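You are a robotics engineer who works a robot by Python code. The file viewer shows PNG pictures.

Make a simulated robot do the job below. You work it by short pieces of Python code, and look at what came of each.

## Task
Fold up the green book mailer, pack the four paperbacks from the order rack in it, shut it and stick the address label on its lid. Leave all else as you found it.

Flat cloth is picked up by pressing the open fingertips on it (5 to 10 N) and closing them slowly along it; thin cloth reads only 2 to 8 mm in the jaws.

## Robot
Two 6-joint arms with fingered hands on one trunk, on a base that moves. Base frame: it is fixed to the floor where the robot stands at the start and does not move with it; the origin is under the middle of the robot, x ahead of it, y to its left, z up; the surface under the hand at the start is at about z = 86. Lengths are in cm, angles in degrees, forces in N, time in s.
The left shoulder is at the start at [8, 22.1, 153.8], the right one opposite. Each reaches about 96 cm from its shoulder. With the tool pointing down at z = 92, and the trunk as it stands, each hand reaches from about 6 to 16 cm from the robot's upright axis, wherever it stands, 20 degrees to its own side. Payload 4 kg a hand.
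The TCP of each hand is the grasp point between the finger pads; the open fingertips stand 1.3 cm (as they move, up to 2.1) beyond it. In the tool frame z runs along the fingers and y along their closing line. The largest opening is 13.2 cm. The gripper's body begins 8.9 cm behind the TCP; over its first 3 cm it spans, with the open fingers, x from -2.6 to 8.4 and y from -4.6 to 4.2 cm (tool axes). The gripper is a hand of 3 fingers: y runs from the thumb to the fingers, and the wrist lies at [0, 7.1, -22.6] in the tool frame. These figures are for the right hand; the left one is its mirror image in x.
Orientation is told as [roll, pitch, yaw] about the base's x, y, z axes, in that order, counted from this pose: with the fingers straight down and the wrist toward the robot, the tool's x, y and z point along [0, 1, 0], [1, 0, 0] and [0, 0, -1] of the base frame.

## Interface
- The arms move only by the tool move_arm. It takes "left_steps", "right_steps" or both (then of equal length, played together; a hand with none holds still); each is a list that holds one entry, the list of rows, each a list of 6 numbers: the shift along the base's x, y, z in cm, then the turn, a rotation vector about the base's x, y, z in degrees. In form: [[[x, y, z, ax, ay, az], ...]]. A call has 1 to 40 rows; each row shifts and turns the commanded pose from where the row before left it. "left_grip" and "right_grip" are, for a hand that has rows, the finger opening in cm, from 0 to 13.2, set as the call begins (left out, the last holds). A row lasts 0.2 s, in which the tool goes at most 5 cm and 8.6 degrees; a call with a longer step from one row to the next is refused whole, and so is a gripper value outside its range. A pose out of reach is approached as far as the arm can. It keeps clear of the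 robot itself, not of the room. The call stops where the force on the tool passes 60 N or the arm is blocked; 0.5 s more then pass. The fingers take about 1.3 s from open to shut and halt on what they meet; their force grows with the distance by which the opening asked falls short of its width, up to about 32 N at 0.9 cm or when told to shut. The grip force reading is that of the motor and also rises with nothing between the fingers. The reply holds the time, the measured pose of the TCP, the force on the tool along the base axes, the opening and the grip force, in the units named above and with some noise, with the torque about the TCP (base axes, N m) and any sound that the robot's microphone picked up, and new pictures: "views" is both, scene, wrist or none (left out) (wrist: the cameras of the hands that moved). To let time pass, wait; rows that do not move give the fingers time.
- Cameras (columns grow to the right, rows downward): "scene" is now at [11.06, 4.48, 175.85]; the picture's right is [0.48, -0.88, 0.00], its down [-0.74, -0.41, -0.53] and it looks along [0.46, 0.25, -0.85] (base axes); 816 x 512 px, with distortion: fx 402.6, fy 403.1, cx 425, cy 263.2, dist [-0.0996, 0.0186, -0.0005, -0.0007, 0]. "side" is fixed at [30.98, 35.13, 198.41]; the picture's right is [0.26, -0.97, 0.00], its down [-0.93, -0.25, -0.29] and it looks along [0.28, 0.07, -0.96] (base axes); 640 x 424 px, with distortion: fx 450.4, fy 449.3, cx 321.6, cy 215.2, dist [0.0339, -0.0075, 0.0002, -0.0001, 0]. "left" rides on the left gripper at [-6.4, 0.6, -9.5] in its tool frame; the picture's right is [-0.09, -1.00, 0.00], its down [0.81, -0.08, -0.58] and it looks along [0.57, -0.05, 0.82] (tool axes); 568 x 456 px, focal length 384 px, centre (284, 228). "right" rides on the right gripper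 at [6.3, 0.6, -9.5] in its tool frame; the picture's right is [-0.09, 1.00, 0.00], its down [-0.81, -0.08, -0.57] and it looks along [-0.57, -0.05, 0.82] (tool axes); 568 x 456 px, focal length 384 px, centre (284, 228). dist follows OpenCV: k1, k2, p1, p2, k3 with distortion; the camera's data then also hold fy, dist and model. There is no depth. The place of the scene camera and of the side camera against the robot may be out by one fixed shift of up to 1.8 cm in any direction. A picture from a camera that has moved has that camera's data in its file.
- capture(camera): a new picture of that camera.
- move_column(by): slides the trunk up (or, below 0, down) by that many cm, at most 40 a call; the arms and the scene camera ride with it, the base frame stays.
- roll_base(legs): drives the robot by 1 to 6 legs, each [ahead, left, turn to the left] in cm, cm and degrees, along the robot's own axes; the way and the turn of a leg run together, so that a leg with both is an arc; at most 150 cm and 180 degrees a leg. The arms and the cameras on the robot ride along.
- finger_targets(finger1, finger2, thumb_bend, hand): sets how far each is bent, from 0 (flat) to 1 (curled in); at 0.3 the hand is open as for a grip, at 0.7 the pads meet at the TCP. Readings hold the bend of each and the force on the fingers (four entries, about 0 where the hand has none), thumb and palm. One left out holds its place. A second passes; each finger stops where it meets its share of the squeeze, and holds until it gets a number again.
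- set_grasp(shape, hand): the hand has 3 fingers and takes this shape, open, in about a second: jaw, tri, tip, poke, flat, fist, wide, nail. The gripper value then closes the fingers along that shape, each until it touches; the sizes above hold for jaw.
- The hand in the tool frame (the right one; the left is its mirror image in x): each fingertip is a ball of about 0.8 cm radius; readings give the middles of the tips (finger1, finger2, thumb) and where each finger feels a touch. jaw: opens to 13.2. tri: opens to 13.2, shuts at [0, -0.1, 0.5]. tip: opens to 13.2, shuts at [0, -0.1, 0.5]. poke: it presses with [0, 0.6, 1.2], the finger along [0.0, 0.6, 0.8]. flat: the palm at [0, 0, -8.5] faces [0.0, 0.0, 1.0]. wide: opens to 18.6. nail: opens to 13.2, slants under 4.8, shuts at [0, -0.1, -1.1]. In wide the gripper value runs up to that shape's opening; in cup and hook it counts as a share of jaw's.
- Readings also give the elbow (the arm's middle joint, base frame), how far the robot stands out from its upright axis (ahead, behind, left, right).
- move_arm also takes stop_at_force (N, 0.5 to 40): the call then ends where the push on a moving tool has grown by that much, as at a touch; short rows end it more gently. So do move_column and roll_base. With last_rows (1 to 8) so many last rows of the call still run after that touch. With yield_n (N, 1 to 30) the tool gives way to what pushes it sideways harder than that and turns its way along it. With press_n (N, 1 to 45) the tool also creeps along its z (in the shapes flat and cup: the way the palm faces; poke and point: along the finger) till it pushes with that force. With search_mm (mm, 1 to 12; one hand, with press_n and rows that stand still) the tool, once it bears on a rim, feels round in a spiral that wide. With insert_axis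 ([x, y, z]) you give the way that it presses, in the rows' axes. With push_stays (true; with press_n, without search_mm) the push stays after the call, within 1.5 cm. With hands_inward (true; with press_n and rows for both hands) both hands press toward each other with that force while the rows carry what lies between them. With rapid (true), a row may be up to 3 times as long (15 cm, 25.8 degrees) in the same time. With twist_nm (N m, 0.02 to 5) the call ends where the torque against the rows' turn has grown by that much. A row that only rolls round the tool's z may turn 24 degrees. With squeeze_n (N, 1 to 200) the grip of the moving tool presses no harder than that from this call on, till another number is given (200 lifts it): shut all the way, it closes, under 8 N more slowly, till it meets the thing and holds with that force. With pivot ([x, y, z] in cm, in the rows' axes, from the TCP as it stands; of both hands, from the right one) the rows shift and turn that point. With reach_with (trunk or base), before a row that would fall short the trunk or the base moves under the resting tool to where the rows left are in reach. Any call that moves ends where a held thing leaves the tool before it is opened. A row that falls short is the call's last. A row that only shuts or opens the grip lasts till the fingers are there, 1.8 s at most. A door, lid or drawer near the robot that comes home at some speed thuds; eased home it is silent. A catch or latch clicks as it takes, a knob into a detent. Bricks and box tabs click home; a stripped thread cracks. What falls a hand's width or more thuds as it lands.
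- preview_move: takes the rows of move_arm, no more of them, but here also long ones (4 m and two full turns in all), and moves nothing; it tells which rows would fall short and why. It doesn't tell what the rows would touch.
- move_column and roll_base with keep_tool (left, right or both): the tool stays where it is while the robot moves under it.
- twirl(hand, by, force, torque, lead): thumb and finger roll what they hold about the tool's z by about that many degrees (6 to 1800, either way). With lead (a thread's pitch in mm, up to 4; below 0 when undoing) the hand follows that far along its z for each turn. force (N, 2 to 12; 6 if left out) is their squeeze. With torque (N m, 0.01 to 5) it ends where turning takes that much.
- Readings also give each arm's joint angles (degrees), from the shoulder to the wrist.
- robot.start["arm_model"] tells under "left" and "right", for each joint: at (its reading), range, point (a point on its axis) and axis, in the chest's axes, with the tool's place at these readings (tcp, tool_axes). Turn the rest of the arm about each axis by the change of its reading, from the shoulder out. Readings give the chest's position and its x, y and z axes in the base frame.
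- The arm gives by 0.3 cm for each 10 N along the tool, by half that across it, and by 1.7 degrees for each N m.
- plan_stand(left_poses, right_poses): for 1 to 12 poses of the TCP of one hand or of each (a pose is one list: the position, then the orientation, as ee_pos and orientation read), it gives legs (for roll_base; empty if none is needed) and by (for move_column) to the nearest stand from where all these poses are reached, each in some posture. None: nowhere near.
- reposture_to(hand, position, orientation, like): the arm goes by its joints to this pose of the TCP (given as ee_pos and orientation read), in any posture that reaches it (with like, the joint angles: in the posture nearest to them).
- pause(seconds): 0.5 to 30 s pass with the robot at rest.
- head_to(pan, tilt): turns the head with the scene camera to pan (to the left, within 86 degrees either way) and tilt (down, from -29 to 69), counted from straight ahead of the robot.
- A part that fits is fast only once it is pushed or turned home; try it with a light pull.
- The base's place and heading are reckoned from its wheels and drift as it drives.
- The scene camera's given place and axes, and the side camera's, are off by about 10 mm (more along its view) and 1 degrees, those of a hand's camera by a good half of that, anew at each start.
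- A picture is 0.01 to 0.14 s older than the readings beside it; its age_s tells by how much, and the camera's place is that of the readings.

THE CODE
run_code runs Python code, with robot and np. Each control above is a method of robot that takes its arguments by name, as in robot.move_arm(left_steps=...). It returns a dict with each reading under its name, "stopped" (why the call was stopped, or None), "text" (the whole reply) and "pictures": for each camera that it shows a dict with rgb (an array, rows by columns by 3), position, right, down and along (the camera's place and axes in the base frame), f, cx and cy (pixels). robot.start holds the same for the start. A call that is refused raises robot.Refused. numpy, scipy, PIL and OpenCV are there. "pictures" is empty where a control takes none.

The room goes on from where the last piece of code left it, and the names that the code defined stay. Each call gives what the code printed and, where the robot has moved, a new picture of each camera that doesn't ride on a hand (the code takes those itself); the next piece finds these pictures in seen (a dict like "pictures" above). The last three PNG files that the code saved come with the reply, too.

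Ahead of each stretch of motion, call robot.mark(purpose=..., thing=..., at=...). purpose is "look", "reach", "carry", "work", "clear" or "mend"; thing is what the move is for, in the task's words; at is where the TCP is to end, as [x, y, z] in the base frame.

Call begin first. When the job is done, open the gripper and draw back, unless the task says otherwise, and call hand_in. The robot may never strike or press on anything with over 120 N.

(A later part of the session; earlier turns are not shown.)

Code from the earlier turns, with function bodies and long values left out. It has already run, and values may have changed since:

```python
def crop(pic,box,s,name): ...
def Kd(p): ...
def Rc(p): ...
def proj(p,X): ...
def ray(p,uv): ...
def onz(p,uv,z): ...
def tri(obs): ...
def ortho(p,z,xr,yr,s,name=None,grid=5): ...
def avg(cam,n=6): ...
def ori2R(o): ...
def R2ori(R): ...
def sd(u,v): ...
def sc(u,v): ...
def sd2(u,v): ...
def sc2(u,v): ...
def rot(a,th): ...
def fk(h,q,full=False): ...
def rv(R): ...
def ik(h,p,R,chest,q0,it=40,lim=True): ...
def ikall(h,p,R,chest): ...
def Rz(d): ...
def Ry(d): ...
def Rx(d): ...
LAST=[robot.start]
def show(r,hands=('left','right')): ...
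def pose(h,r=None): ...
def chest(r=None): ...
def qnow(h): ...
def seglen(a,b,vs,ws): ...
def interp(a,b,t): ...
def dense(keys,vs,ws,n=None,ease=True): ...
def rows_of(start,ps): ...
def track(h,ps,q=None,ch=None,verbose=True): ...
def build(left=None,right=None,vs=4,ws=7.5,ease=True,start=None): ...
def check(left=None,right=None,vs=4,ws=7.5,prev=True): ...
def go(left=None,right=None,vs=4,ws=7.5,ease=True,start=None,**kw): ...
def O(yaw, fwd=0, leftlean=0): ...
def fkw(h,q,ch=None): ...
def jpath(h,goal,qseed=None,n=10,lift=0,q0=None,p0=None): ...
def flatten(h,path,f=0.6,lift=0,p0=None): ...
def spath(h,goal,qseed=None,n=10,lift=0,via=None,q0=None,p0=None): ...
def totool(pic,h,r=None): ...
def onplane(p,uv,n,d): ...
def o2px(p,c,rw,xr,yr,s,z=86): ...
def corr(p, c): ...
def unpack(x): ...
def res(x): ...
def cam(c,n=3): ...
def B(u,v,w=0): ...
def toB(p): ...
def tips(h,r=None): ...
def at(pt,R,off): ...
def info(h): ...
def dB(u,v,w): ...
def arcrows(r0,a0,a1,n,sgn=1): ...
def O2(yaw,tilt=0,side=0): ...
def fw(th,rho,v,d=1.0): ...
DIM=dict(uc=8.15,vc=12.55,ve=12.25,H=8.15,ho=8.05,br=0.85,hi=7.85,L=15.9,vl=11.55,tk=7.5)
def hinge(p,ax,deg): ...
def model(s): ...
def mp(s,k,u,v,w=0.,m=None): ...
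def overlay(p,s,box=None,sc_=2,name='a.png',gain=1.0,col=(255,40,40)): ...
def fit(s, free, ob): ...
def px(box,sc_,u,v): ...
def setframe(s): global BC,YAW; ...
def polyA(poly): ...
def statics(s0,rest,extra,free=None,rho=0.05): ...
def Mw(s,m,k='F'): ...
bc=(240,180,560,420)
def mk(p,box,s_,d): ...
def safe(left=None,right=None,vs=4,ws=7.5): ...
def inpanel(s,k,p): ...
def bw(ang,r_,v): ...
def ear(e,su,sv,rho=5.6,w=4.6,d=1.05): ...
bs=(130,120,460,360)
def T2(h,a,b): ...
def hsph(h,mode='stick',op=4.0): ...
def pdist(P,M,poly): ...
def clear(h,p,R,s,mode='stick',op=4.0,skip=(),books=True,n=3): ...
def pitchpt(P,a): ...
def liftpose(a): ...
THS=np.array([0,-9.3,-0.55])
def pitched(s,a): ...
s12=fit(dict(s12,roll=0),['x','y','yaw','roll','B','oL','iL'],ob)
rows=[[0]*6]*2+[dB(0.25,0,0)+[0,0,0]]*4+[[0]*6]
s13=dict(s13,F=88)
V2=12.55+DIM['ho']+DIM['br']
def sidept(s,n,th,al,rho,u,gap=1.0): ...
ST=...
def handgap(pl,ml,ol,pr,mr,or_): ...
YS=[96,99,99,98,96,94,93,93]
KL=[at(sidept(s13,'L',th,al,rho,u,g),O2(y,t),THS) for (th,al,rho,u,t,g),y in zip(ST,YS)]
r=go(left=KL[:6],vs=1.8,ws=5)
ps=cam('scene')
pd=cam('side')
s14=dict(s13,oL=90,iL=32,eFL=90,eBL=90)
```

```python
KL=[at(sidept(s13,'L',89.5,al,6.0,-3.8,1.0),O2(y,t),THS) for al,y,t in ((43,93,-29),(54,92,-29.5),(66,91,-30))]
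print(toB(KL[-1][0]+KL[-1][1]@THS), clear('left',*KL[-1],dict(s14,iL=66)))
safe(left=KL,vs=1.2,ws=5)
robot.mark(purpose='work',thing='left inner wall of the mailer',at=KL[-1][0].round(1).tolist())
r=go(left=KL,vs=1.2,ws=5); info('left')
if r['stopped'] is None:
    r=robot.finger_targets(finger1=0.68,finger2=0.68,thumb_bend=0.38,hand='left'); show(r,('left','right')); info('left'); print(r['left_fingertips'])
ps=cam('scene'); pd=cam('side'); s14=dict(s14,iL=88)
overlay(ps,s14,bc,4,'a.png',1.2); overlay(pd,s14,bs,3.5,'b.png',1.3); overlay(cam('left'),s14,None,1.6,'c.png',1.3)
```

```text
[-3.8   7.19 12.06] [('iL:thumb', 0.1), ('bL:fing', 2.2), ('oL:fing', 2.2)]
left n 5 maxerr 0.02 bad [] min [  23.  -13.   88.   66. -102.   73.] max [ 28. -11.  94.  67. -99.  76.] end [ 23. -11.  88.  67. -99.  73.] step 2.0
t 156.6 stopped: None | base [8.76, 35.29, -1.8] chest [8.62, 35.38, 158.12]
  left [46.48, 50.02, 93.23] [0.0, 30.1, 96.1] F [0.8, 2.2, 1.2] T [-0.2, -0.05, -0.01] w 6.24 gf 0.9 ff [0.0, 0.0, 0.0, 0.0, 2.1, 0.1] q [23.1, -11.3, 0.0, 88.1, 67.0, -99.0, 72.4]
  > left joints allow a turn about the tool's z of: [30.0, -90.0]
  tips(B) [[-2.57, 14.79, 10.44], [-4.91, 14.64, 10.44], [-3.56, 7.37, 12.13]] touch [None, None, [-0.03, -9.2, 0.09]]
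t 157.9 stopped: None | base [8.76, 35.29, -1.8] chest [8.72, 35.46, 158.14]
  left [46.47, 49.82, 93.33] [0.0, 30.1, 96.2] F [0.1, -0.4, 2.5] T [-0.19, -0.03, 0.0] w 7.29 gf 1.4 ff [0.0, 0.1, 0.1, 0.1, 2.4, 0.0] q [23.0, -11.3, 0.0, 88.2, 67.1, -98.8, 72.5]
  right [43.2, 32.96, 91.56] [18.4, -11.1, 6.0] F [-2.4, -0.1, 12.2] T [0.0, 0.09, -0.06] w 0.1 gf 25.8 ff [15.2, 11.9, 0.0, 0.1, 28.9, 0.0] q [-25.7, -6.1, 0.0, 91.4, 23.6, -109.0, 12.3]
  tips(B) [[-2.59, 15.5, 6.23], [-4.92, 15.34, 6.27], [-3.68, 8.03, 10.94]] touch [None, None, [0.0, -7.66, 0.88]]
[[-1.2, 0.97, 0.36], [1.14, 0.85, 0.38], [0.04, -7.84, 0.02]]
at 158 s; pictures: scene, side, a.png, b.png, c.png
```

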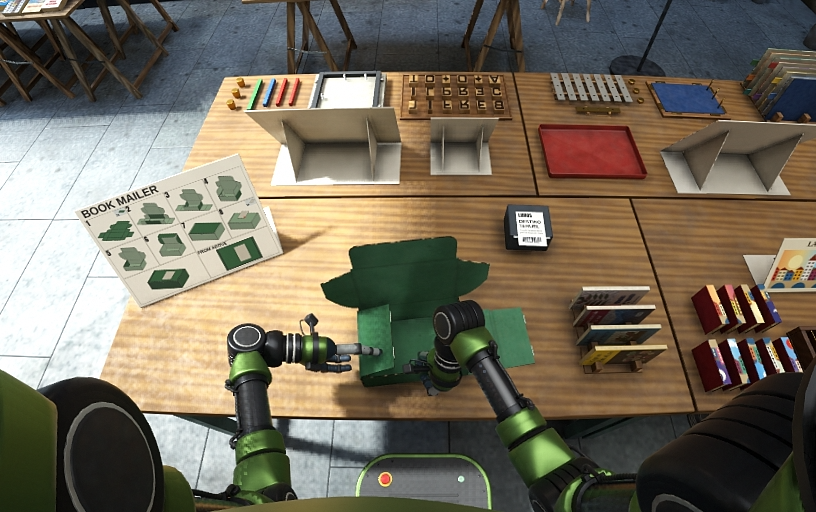

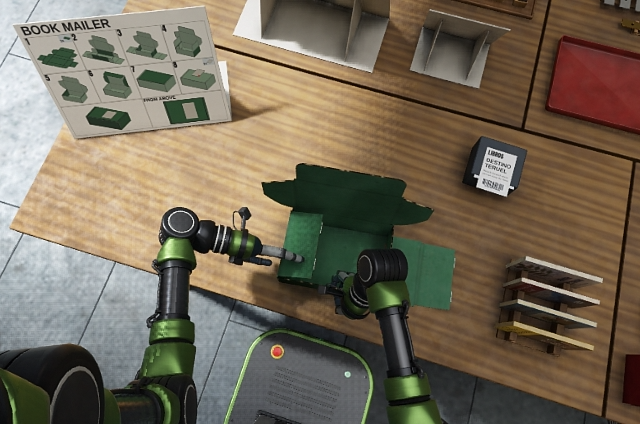

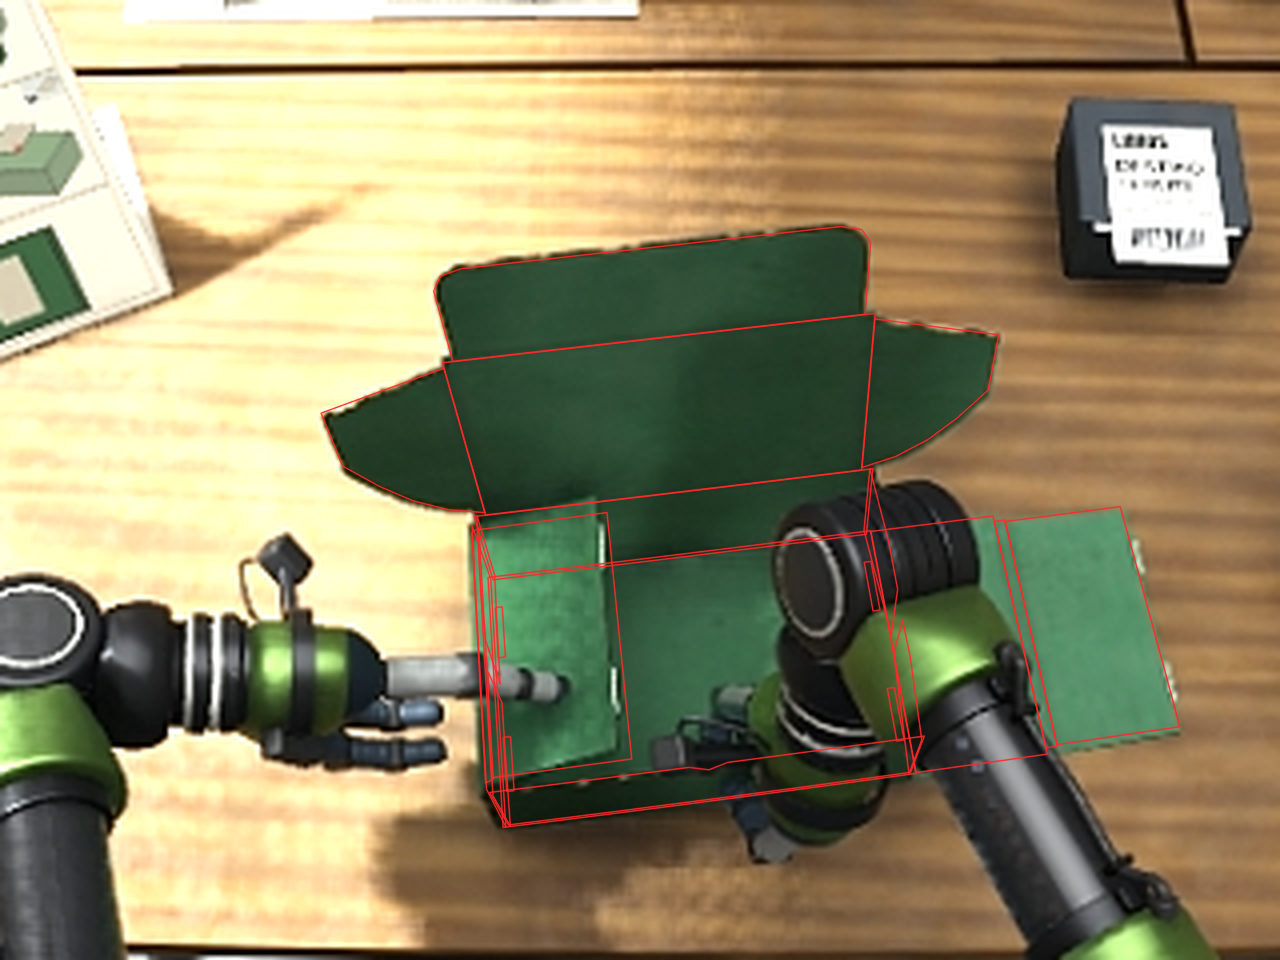

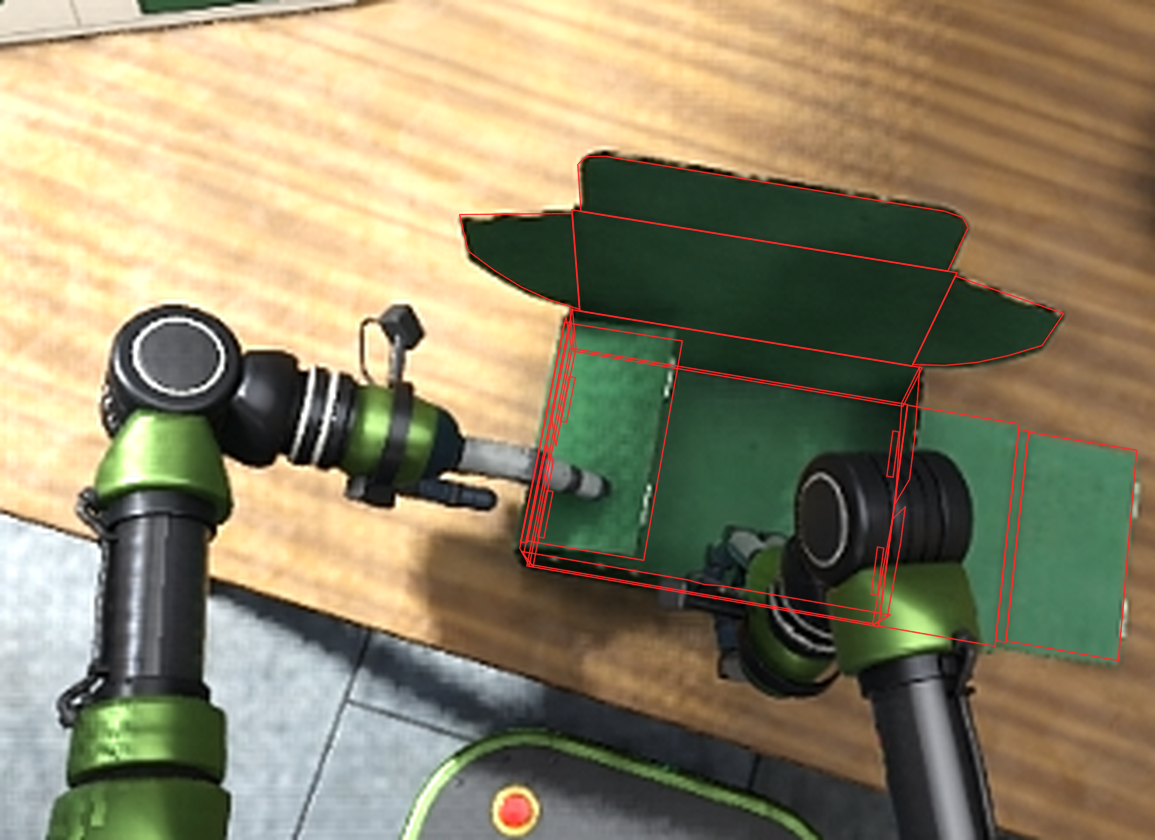

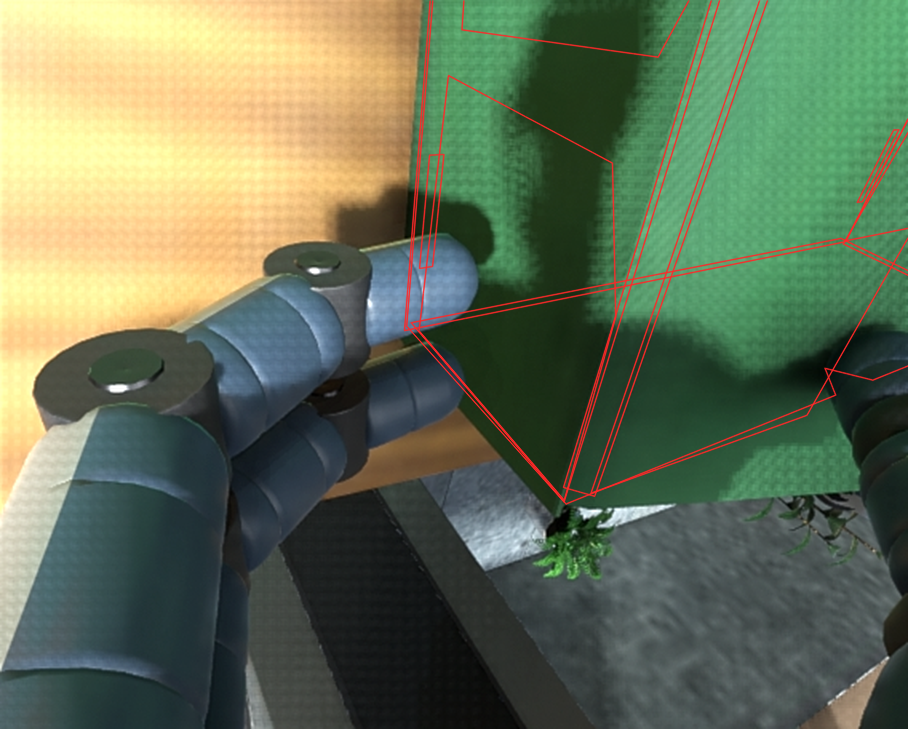

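```python
print([l for l in LAST[0]['text'].split('\n') if l.startswith('left_')])
pl=cam('left')
ob=mk(ps,bc,4,{('iL',(7.6,29.32)):(595,497),('iL',(-7.6,29.32)):(617,747)})+mk(pd,bs,3.5,{('iL',(7.6,29.32)):(675,327),('iL',(-7.6,29.32)):(636,553)})+mk(pl,(0,0,568,456),1.6,{('oL',(-8.1,20.75,-0.3)):(557,514)})
s15=fit(dict(s14,iL=72),['oL','iL'],ob)
overlay(ps,s15,(330,270,440,400),8,'a.png',1.4); overlay(pl,s15,None,1.6,'c.png',1.5)
```

```text
['left_ee_pos: [46.47, 49.82, 93.33]', 'left_orientation: [0.0, 30.1, 96.2]', 'left_contact_force: [0.1, -0.4, 2.5]', 'left_mean force: [0.05, -0.28, 2.82]', 'left_wrist_torque: [-0.19, -0.03, 0.0]', 'left_width: 7.29', 'left_finger_force: 1.4', 'left_shape: fingers', 'left_bend: [0.7, 0.7, 0.33]', 'left_finger forces: [0.0, 0.1, 0.1, 0.1, 2.4, 0.0]', 'left_fingertips: [[-1.2, 0.97, 0.36], [1.14, 0.85, 0.38], [0.04, -7.84, 0.02]]', 'left_touch: [-, -, [0.0, -7.66, 0.88]]', 'left_joint angles: [23.0, -11.3, 0.0, 88.2, 67.1, -98.8, 72.5]', 'left_elbow: [14.27, 55.56, 120.63]']
{'oL': 90.05, 'iL': 69.83} res [0.1 0.5 0.5 0.2 0.  0.5 0.3 0.1 2.1 5.3]
at 158 s; pictures: a.png, c.png
```

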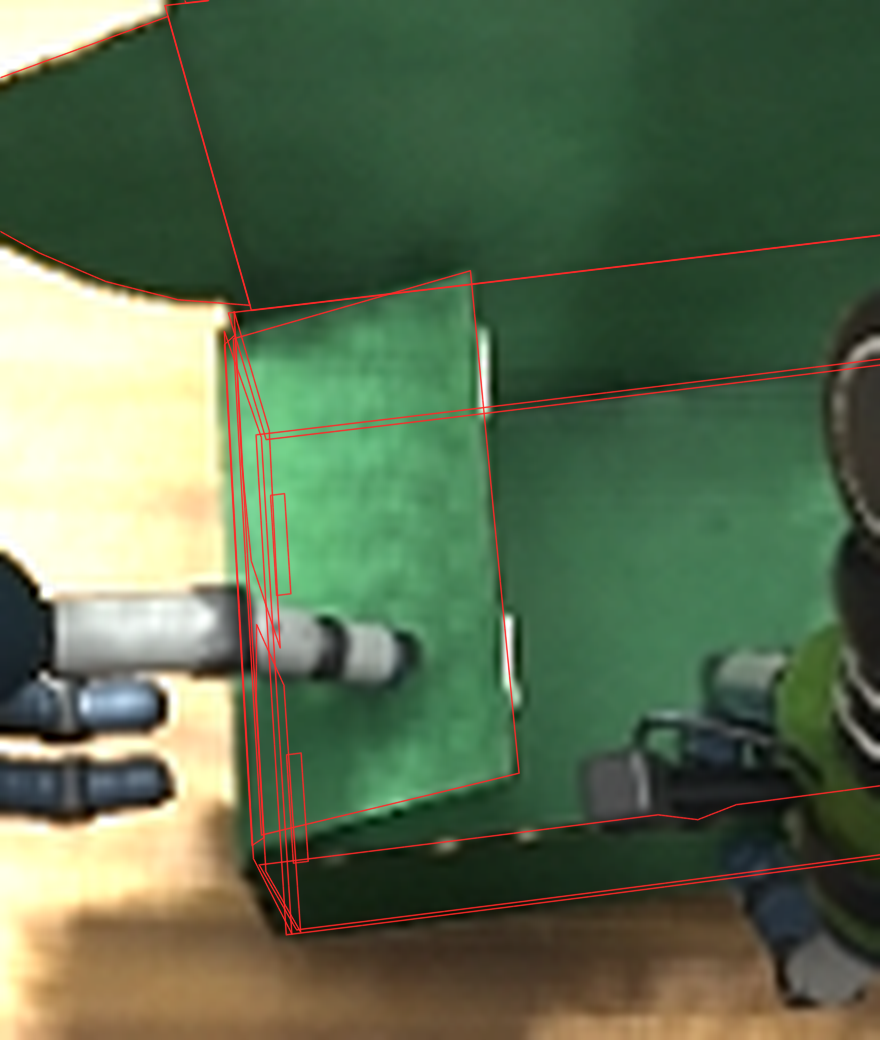

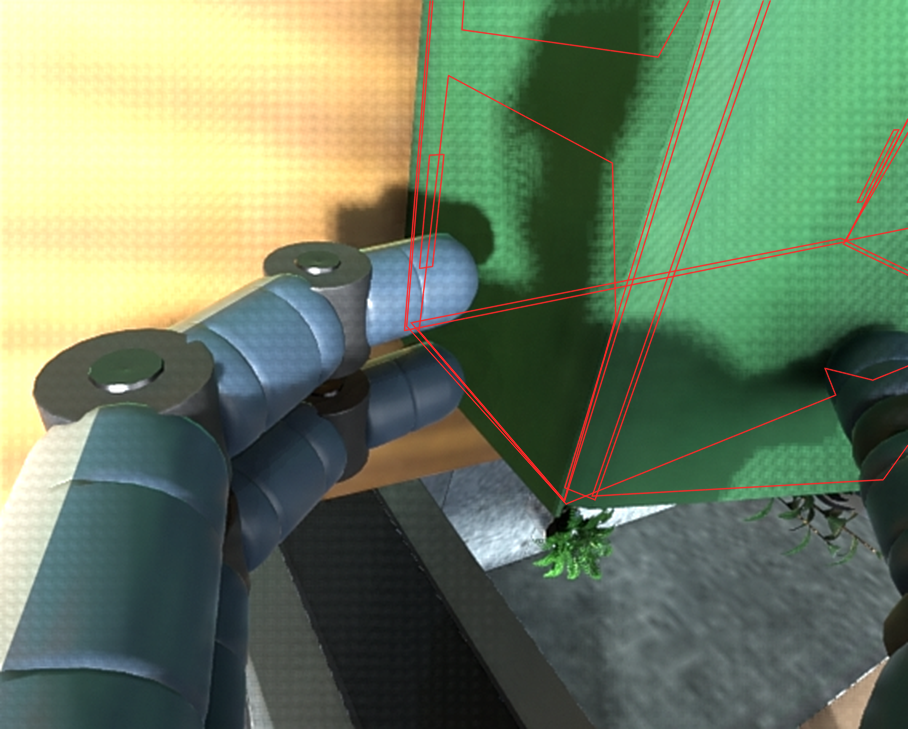

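```python
FT=np.array([0,0.95,0.38])
KL=[at(B(-3.8,13.8,5.7),O2(90.5,-28),FT)]
safe(left=KL,vs=0.7)
robot.mark(purpose='work',thing='left inner wall of the mailer',at=KL[-1][0].round(1).tolist())
r=go(left=KL,vs=0.7); info('left'); print(r['left_fingertips'],r['left_bend'])
ps=cam('scene'); pl=cam('left')
def alpha_from(n,T):
    sg=1 if n=='L' else -1; best=None
    for al in np.arange(30,181,1.):
        M=model(dict(s15,**{'o'+n:90,'i'+n:al}))['i'+n][0]; q=(T-M[:3,3])@M[:3,:3]
        if best is None or abs(q[2]+1.1)<best[0]: best=(abs(q[2]+1.1),al,round(float(sg*q[1]-V2),2))
    return best[1:]
al=alpha_from('L',tips('left')[2]); print(al)
overlay(ps,dict(s15,iL=al[0]),(330,270,440,400),8,'a.png',1.4); overlay(pl,dict(s15,iL=al[0]),None,1.6,'c.png',1.5)
```

```text
left n 4 maxerr 0.01 bad [] min [ 18. -11.  88.  66. -98.  73.] max [ 22. -11.  88.  67. -94.  74.] end [ 18. -11.  88.  66. -94.  74.] step 1.0
t 159.2 stopped: None | base [8.76, 35.29, -1.8] chest [8.72, 35.5, 158.14]
  left [46.49, 48.23, 92.81] [0.2, 27.9, 95.4] F [-0.2, 1.3, 2.1] T [-0.15, -0.01, 0.02] w 7.1 gf 0.9 ff [0.1, 0.0, 0.0, 0.0, 1.9, 0.0] q [18.3, -11.9, 0.0, 89.1, 66.0, -94.8, 74.2]
  > left joints allow a turn about the tool's z of: [40.0, -80.0]
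  tips(B) [[-2.68, 14.01, 5.6], [-5.1, 14.01, 5.51], [-3.83, 6.43, 9.84]] touch [None, None, [-0.06, -7.22, 0.86]]
[[-1.22, 1.1, 0.44], [1.2, 1.16, 0.52], [-0.03, -7.57, 0.24]] [0.69, 0.69, 0.33]
(np.float64(87.0), 5.68)
at 159 s; pictures: scene, side, a.png, c.png
```

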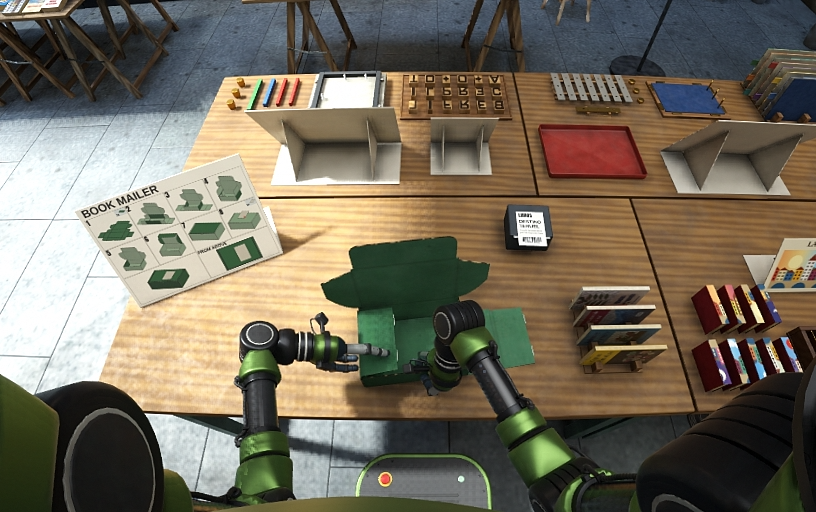

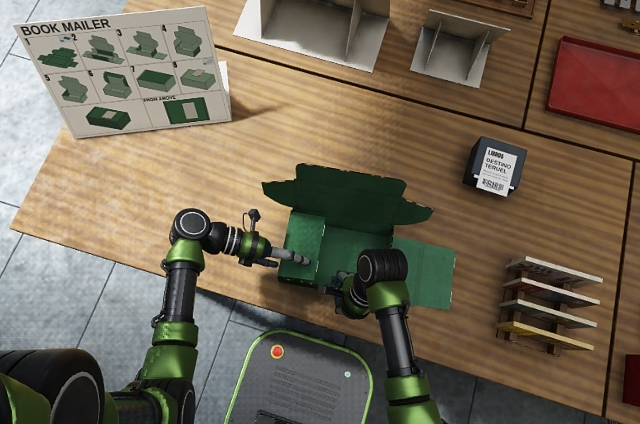

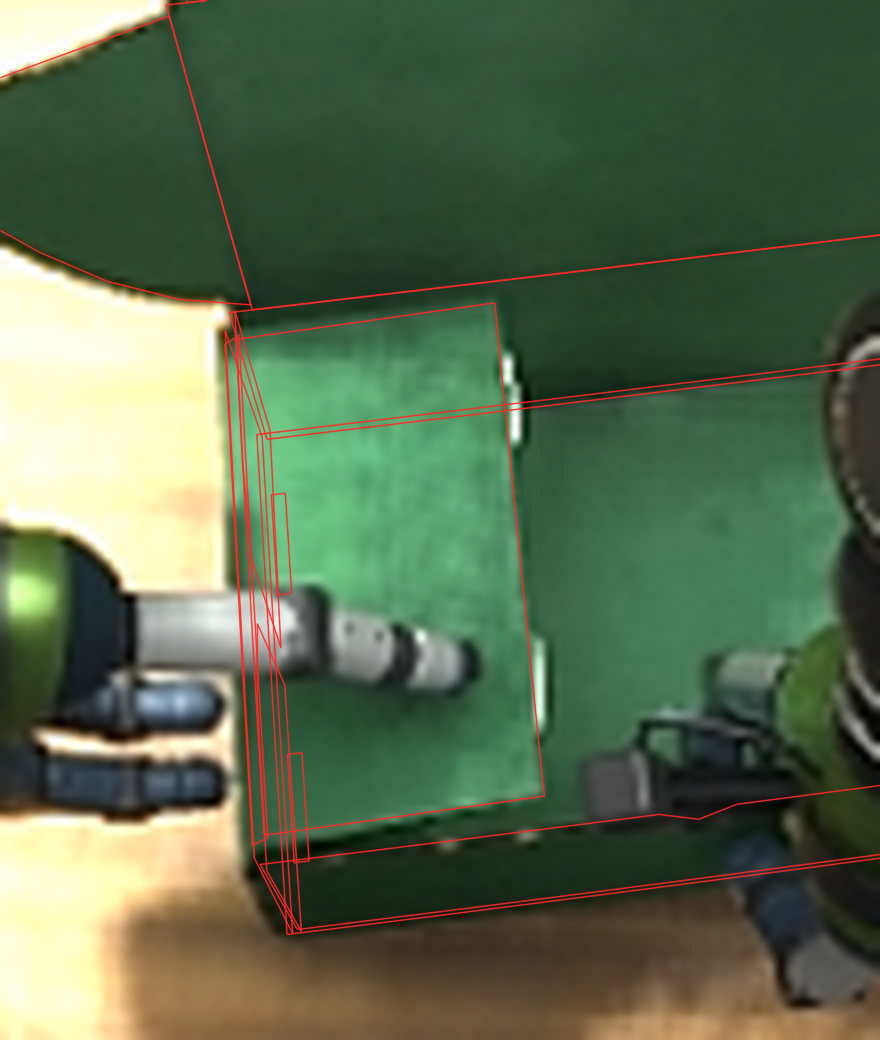

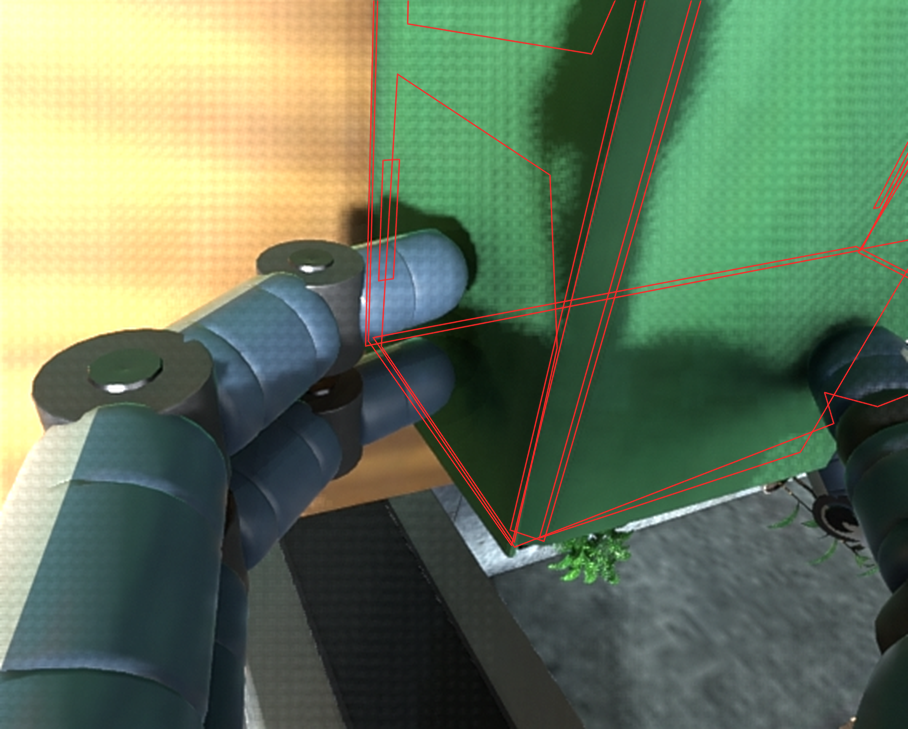

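```python
FT=np.array([0,1.13,0.48]); TT=np.array([0,-7.57,0.24])
KL=[at(B(-3.8,13.7,5.0),O2(90,-23),FT),at(B(-3.8,13.62,4.4),O2(90,-19.5),FT)]
for p,R in KL: print(toB(p+R@TT).round(2),alpha_from('L',p+R@TT))
safe(left=KL,vs=0.7,ws=3)
robot.mark(purpose='work',thing='left inner wall of the mailer',at=KL[-1][0].round(1).tolist())
r=go(left=KL,vs=0.7,ws=3,squeeze_n=22); info('left'); print(r['left_fingertips'],r['left_bend'])
T=tips('left')[2]; al=alpha_from('L',T); print(al)
if r['stopped'] is None and r['left_touch'][2] is not None and al[1]<7.2:
    r=robot.finger_targets(thumb_bend=0.72,hand='left'); show(r,('left','right')); info('left'); print(r['left_fingertips'],r['left_bend'])
ps=cam('scene'); pl=cam('left')
al=alpha_from('L',tips('left')[2]); print(al)
overlay(ps,dict(s15,iL=al[0]),(330,270,440,400),8,'a.png',1.4); overlay(pl,dict(s15,iL=al[0]),None,1.6,'c.png',1.5)
```

```text
[-3.8   5.79  8.62] (np.float64(98.0), 6.15)
[-3.8   5.5   7.53] (np.float64(107.0), 6.47)
left n 4 maxerr 0.01 bad [] min [ 12. -12.  89.  59. -94.  75.] max [ 17. -12.  91.  65. -88.  78.] end [ 12. -12.  91.  59. -88.  78.] step 2.0
t 160.5 stopped: None | base [8.76, 35.29, -1.8] chest [8.74, 35.49, 158.14]
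  left [46.77, 47.8, 91.47] [0.0, 19.7, 95.1] F [0.4, 1.6, 2.2] T [-0.18, 0.01, 0.0] w 7.11 gf 1.2 ff [0.1, 0.0, 0.0, 0.0, 1.9, 0.1] q [12.3, -12.8, 0.0, 91.4, 59.5, -88.4, 77.6]
  > left joints allow a turn about the tool's z of: [60.0, -80.0]
  tips(B) [[-2.43, 13.67, 4.38], [-4.85, 13.7, 4.29], [-3.62, 5.58, 7.5]] touch [None, None, [-0.02, -7.2, 0.75]]
[[-1.22, 1.1, 0.44], [1.2, 1.16, 0.52], [-0.03, -7.57, 0.24]] [0.69, 0.69, 0.33]
(np.float64(107.0), 6.4)
t 161.9 stopped: None | base [8.76, 35.29, -1.8] chest [8.74, 35.47, 158.14]
  left [46.79, 47.82, 91.42] [-0.2, 19.4, 95.1] F [0.3, -0.7, 0.5] T [-0.07, -0.03, -0.01] w 6.13 gf 1.8 ff [0.7, 1.0, 0.0, 0.0, 2.0, 0.0] q [12.2, -12.8, 0.0, 91.4, 59.2, -88.2, 77.7]
  right [43.21, 32.96, 91.56] [18.4, -11.1, 6.0] F [-2.4, 0.1, 12.4] T [0.01, 0.07, -0.07] w 0.09 gf 25.8 ff [15.5, 11.8, 0.0, 0.0, 29.4, 0.0] q [-25.7, -6.1, 0.0, 91.4, 23.6, -109.0, 12.3]
  tips(B) [[-2.42, 13.76, 4.23], [-4.87, 13.64, 4.14], [-3.55, 6.56, 6.9]] touch [[-1.14, 0.49, 0.61], [1.17, 0.49, 0.79], [0.0, -5.94, 1.02]]
[[-1.21, 1.2, 0.52], [1.24, 1.12, 0.64], [-0.08, -6.48, 0.4]] [0.68, 0.68, 0.37]
(np.float64(116.0), 5.51)
at 162 s; pictures: scene, side, a.png, c.png
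```

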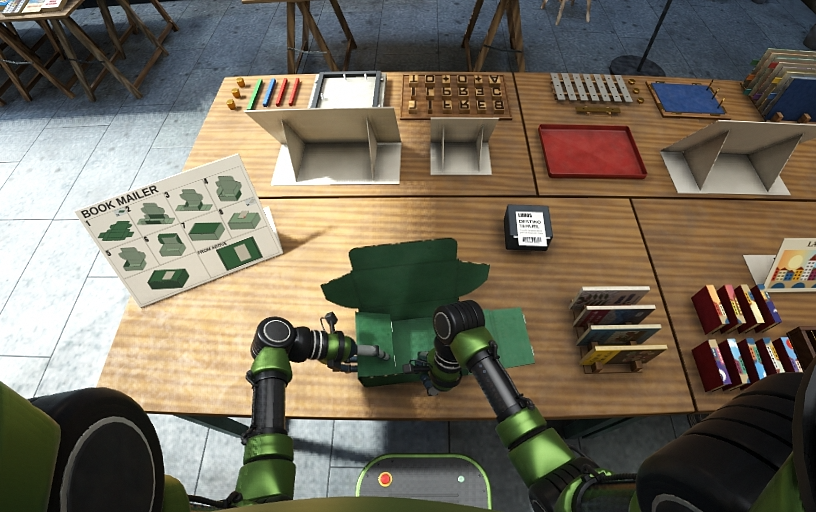

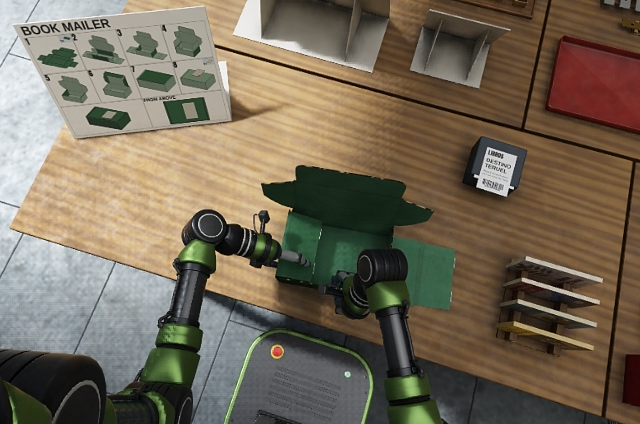

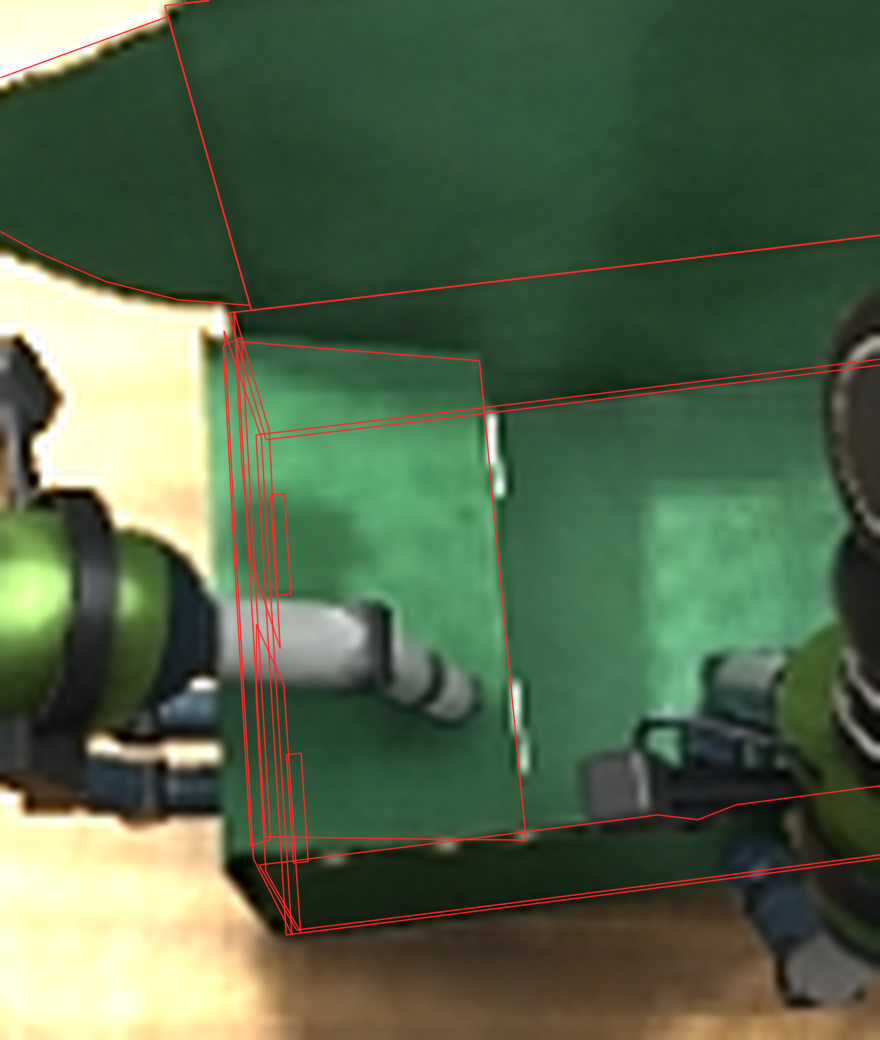

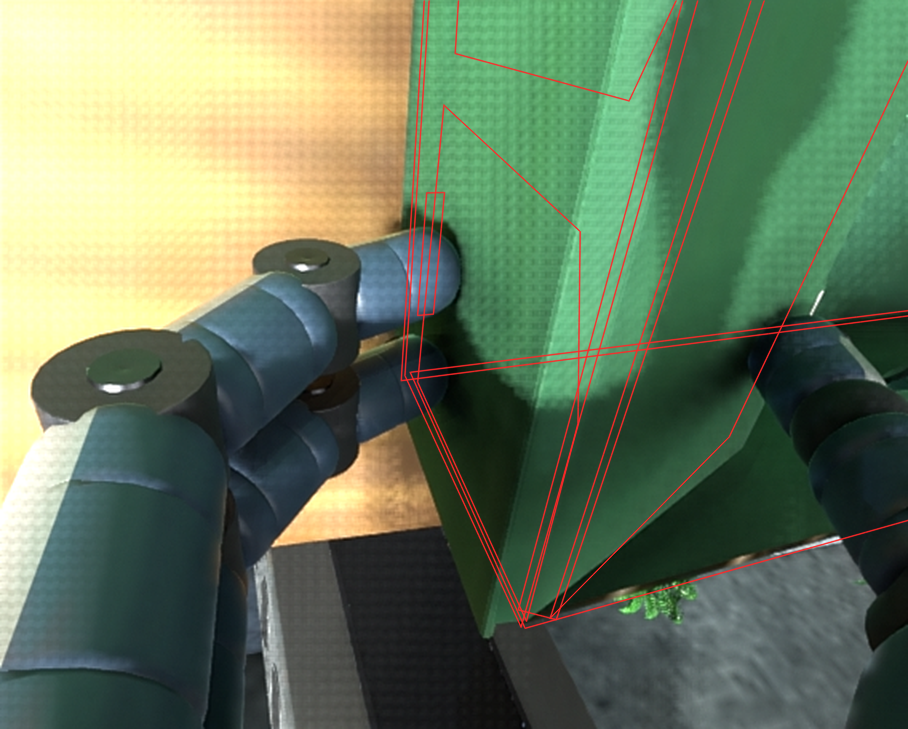

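```python
KL=[at(B(-3.7,13.38,4.3),O2(90,-13),FT)]
safe(left=KL,vs=0.2,ws=1.3)
r=go(left=KL,vs=0.2,ws=1.3); info('left'); print(r['left_fingertips'],r['left_bend']); show(r,('right',))
ps=cam('scene'); pl=cam('left')
al=alpha_from('L',tips('left')[2]); print(al)
overlay(ps,dict(s15,iL=al[0]),(330,270,440,400),8,'a.png',1.4); overlay(pl,dict(s15,iL=al[0]),None,1.6,'c.png',1.5)
```

```text
left n 6 maxerr 0.01 bad [] min [  7. -13.  91.  53. -88.  78.] max [ 12. -12.  94.  59. -84.  83.] end [  7. -13.  94.  53. -84.  83.] step 1.0
t 163.5 stopped: None | base [8.76, 35.29, -1.8] chest [8.77, 35.32, 158.27]
  left [46.83, 47.4, 91.28] [0.0, 12.9, 95.0] F [1.2, 2.4, 1.8] T [-0.05, -0.03, 0.03] w 5.89 gf 2.3 ff [1.3, 1.5, 0.0, 0.0, 1.5, 0.1] q [6.7, -13.4, 0.0, 94.5, 53.3, -84.2, 83.1]
  > left joints allow a turn about the tool's z of: [60.0, -70.0]
  tips(B) [[-2.42, 13.43, 4.21], [-4.92, 13.51, 4.25], [-3.69, 6.31, 5.87]] touch [[-1.08, 0.46, 0.68], [1.21, 0.45, 0.7], [0.05, -5.53, 0.98]]
[[-1.21, 1.2, 0.52], [1.29, 1.26, 0.46], [0.05, -6.12, 0.49]] [0.68, 0.68, 0.38]
t 163.5 stopped: None | base [8.76, 35.29, -1.8] chest [8.77, 35.32, 158.27]
  right [43.21, 32.96, 91.55] [18.3, -11.1, 6.0] F [-2.4, -0.3, 13.1] T [-0.04, 0.06, -0.1] w 0.09 gf 26.0 ff [15.6, 11.8, 0.0, 0.1, 29.5, 0.0] q [-25.7, -6.1, 0.0, 91.4, 23.5, -109.0, 12.3]
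  > left joints allow a turn about the tool's z of: [60.0, -70.0]
(np.float64(123.0), 6.08)
at 164 s; pictures: scene, side, a.png, c.png
```

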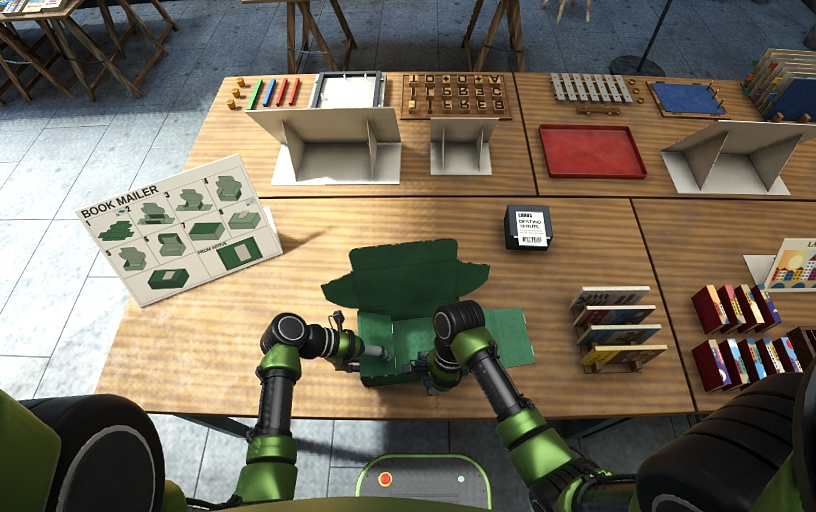

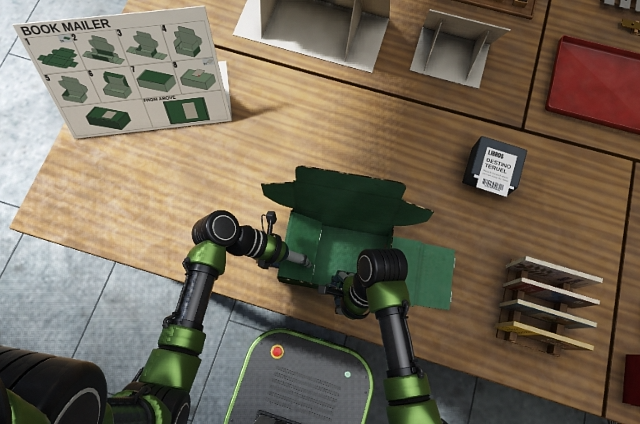

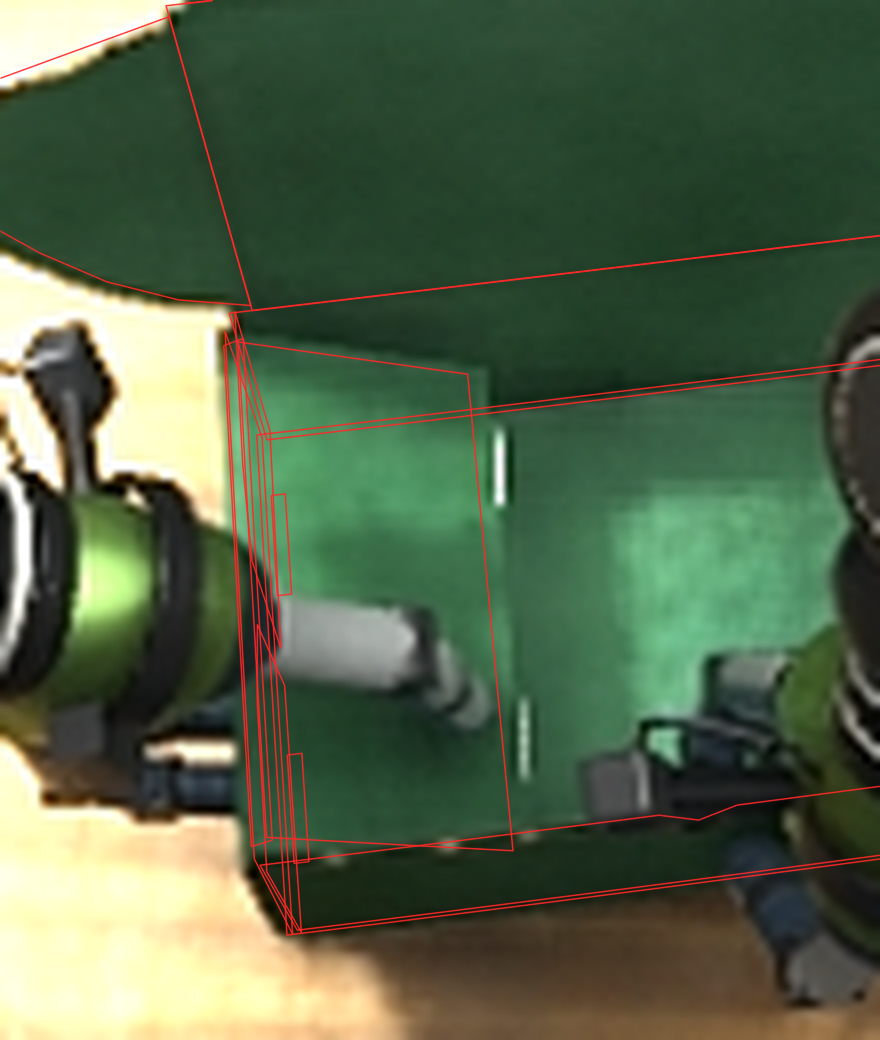

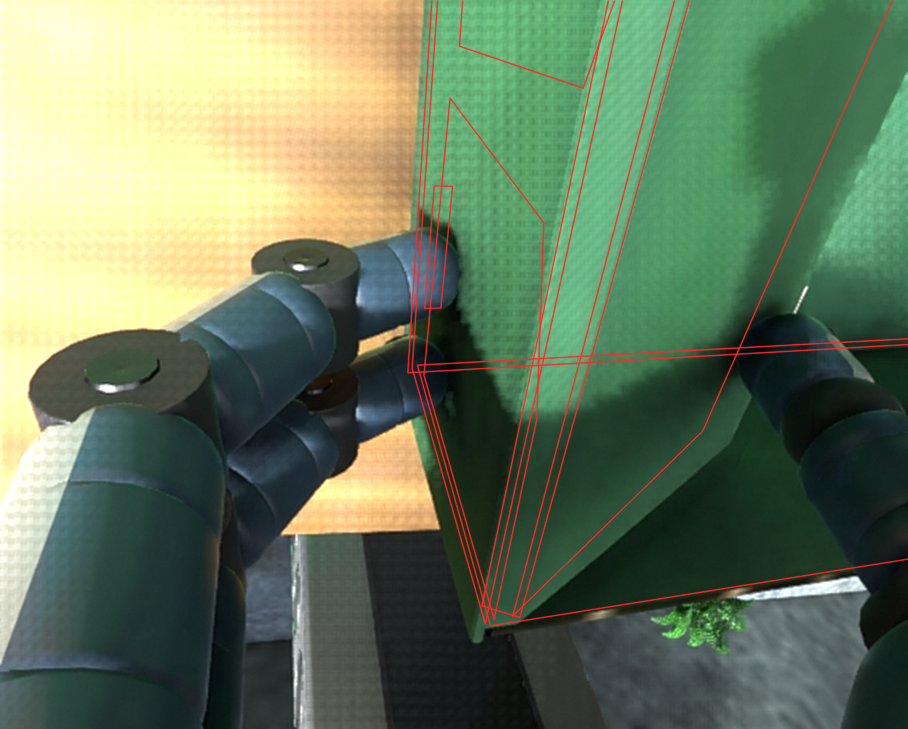

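```python
r=robot.finger_targets(finger1=0.695,finger2=0.695,thumb_bend=0.8,hand='left'); show(r,('left','right')); info('left'); print(r['left_fingertips'],r['left_bend'])
ps=cam('scene'); pl=cam('left')
al=alpha_from('L',tips('left')[2]); print(al)
overlay(ps,dict(s15,iL=al[0]),(330,270,440,400),8,'a.png',1.4); overlay(pl,dict(s15,iL=al[0]),None,1.6,'c.png',1.5)
```

```text
t 164.5 stopped: None | base [8.76, 35.29, -1.8] chest [8.68, 35.48, 158.27]
  left [46.71, 47.59, 91.33] [0.0, 12.8, 95.0] F [1.7, 6.1, 1.1] T [0.01, -0.01, 0.0] w 4.35 gf 4.7 ff [3.9, 4.2, 0.0, 0.0, 2.4, 0.0] q [6.8, -13.5, 0.0, 94.4, 53.1, -84.2, 83.0]
  right [43.21, 32.97, 91.55] [18.3, -11.1, 6.0] F [-2.1, -3.9, 11.9] T [0.0, 0.06, -0.06] w 0.1 gf 25.8 ff [15.7, 11.8, 0.0, 0.0, 29.7, 0.0] q [-25.6, -6.1, 0.0, 91.5, 23.5, -109.0, 12.3]
  tips(B) [[-2.48, 13.3, 4.37], [-4.9, 13.32, 4.33], [-3.8, 7.79, 5.57]] touch [[-1.1, 0.27, 0.75], [1.22, 0.31, 0.61], [0.02, -4.21, 0.96]]
[[-1.25, 0.85, 0.48], [1.17, 0.88, 0.52], [0.06, -4.79, 0.53]] [0.69, 0.69, 0.43]
(np.float64(135.0), 4.84)
at 164 s; pictures: scene, side, a.png, c.png
```

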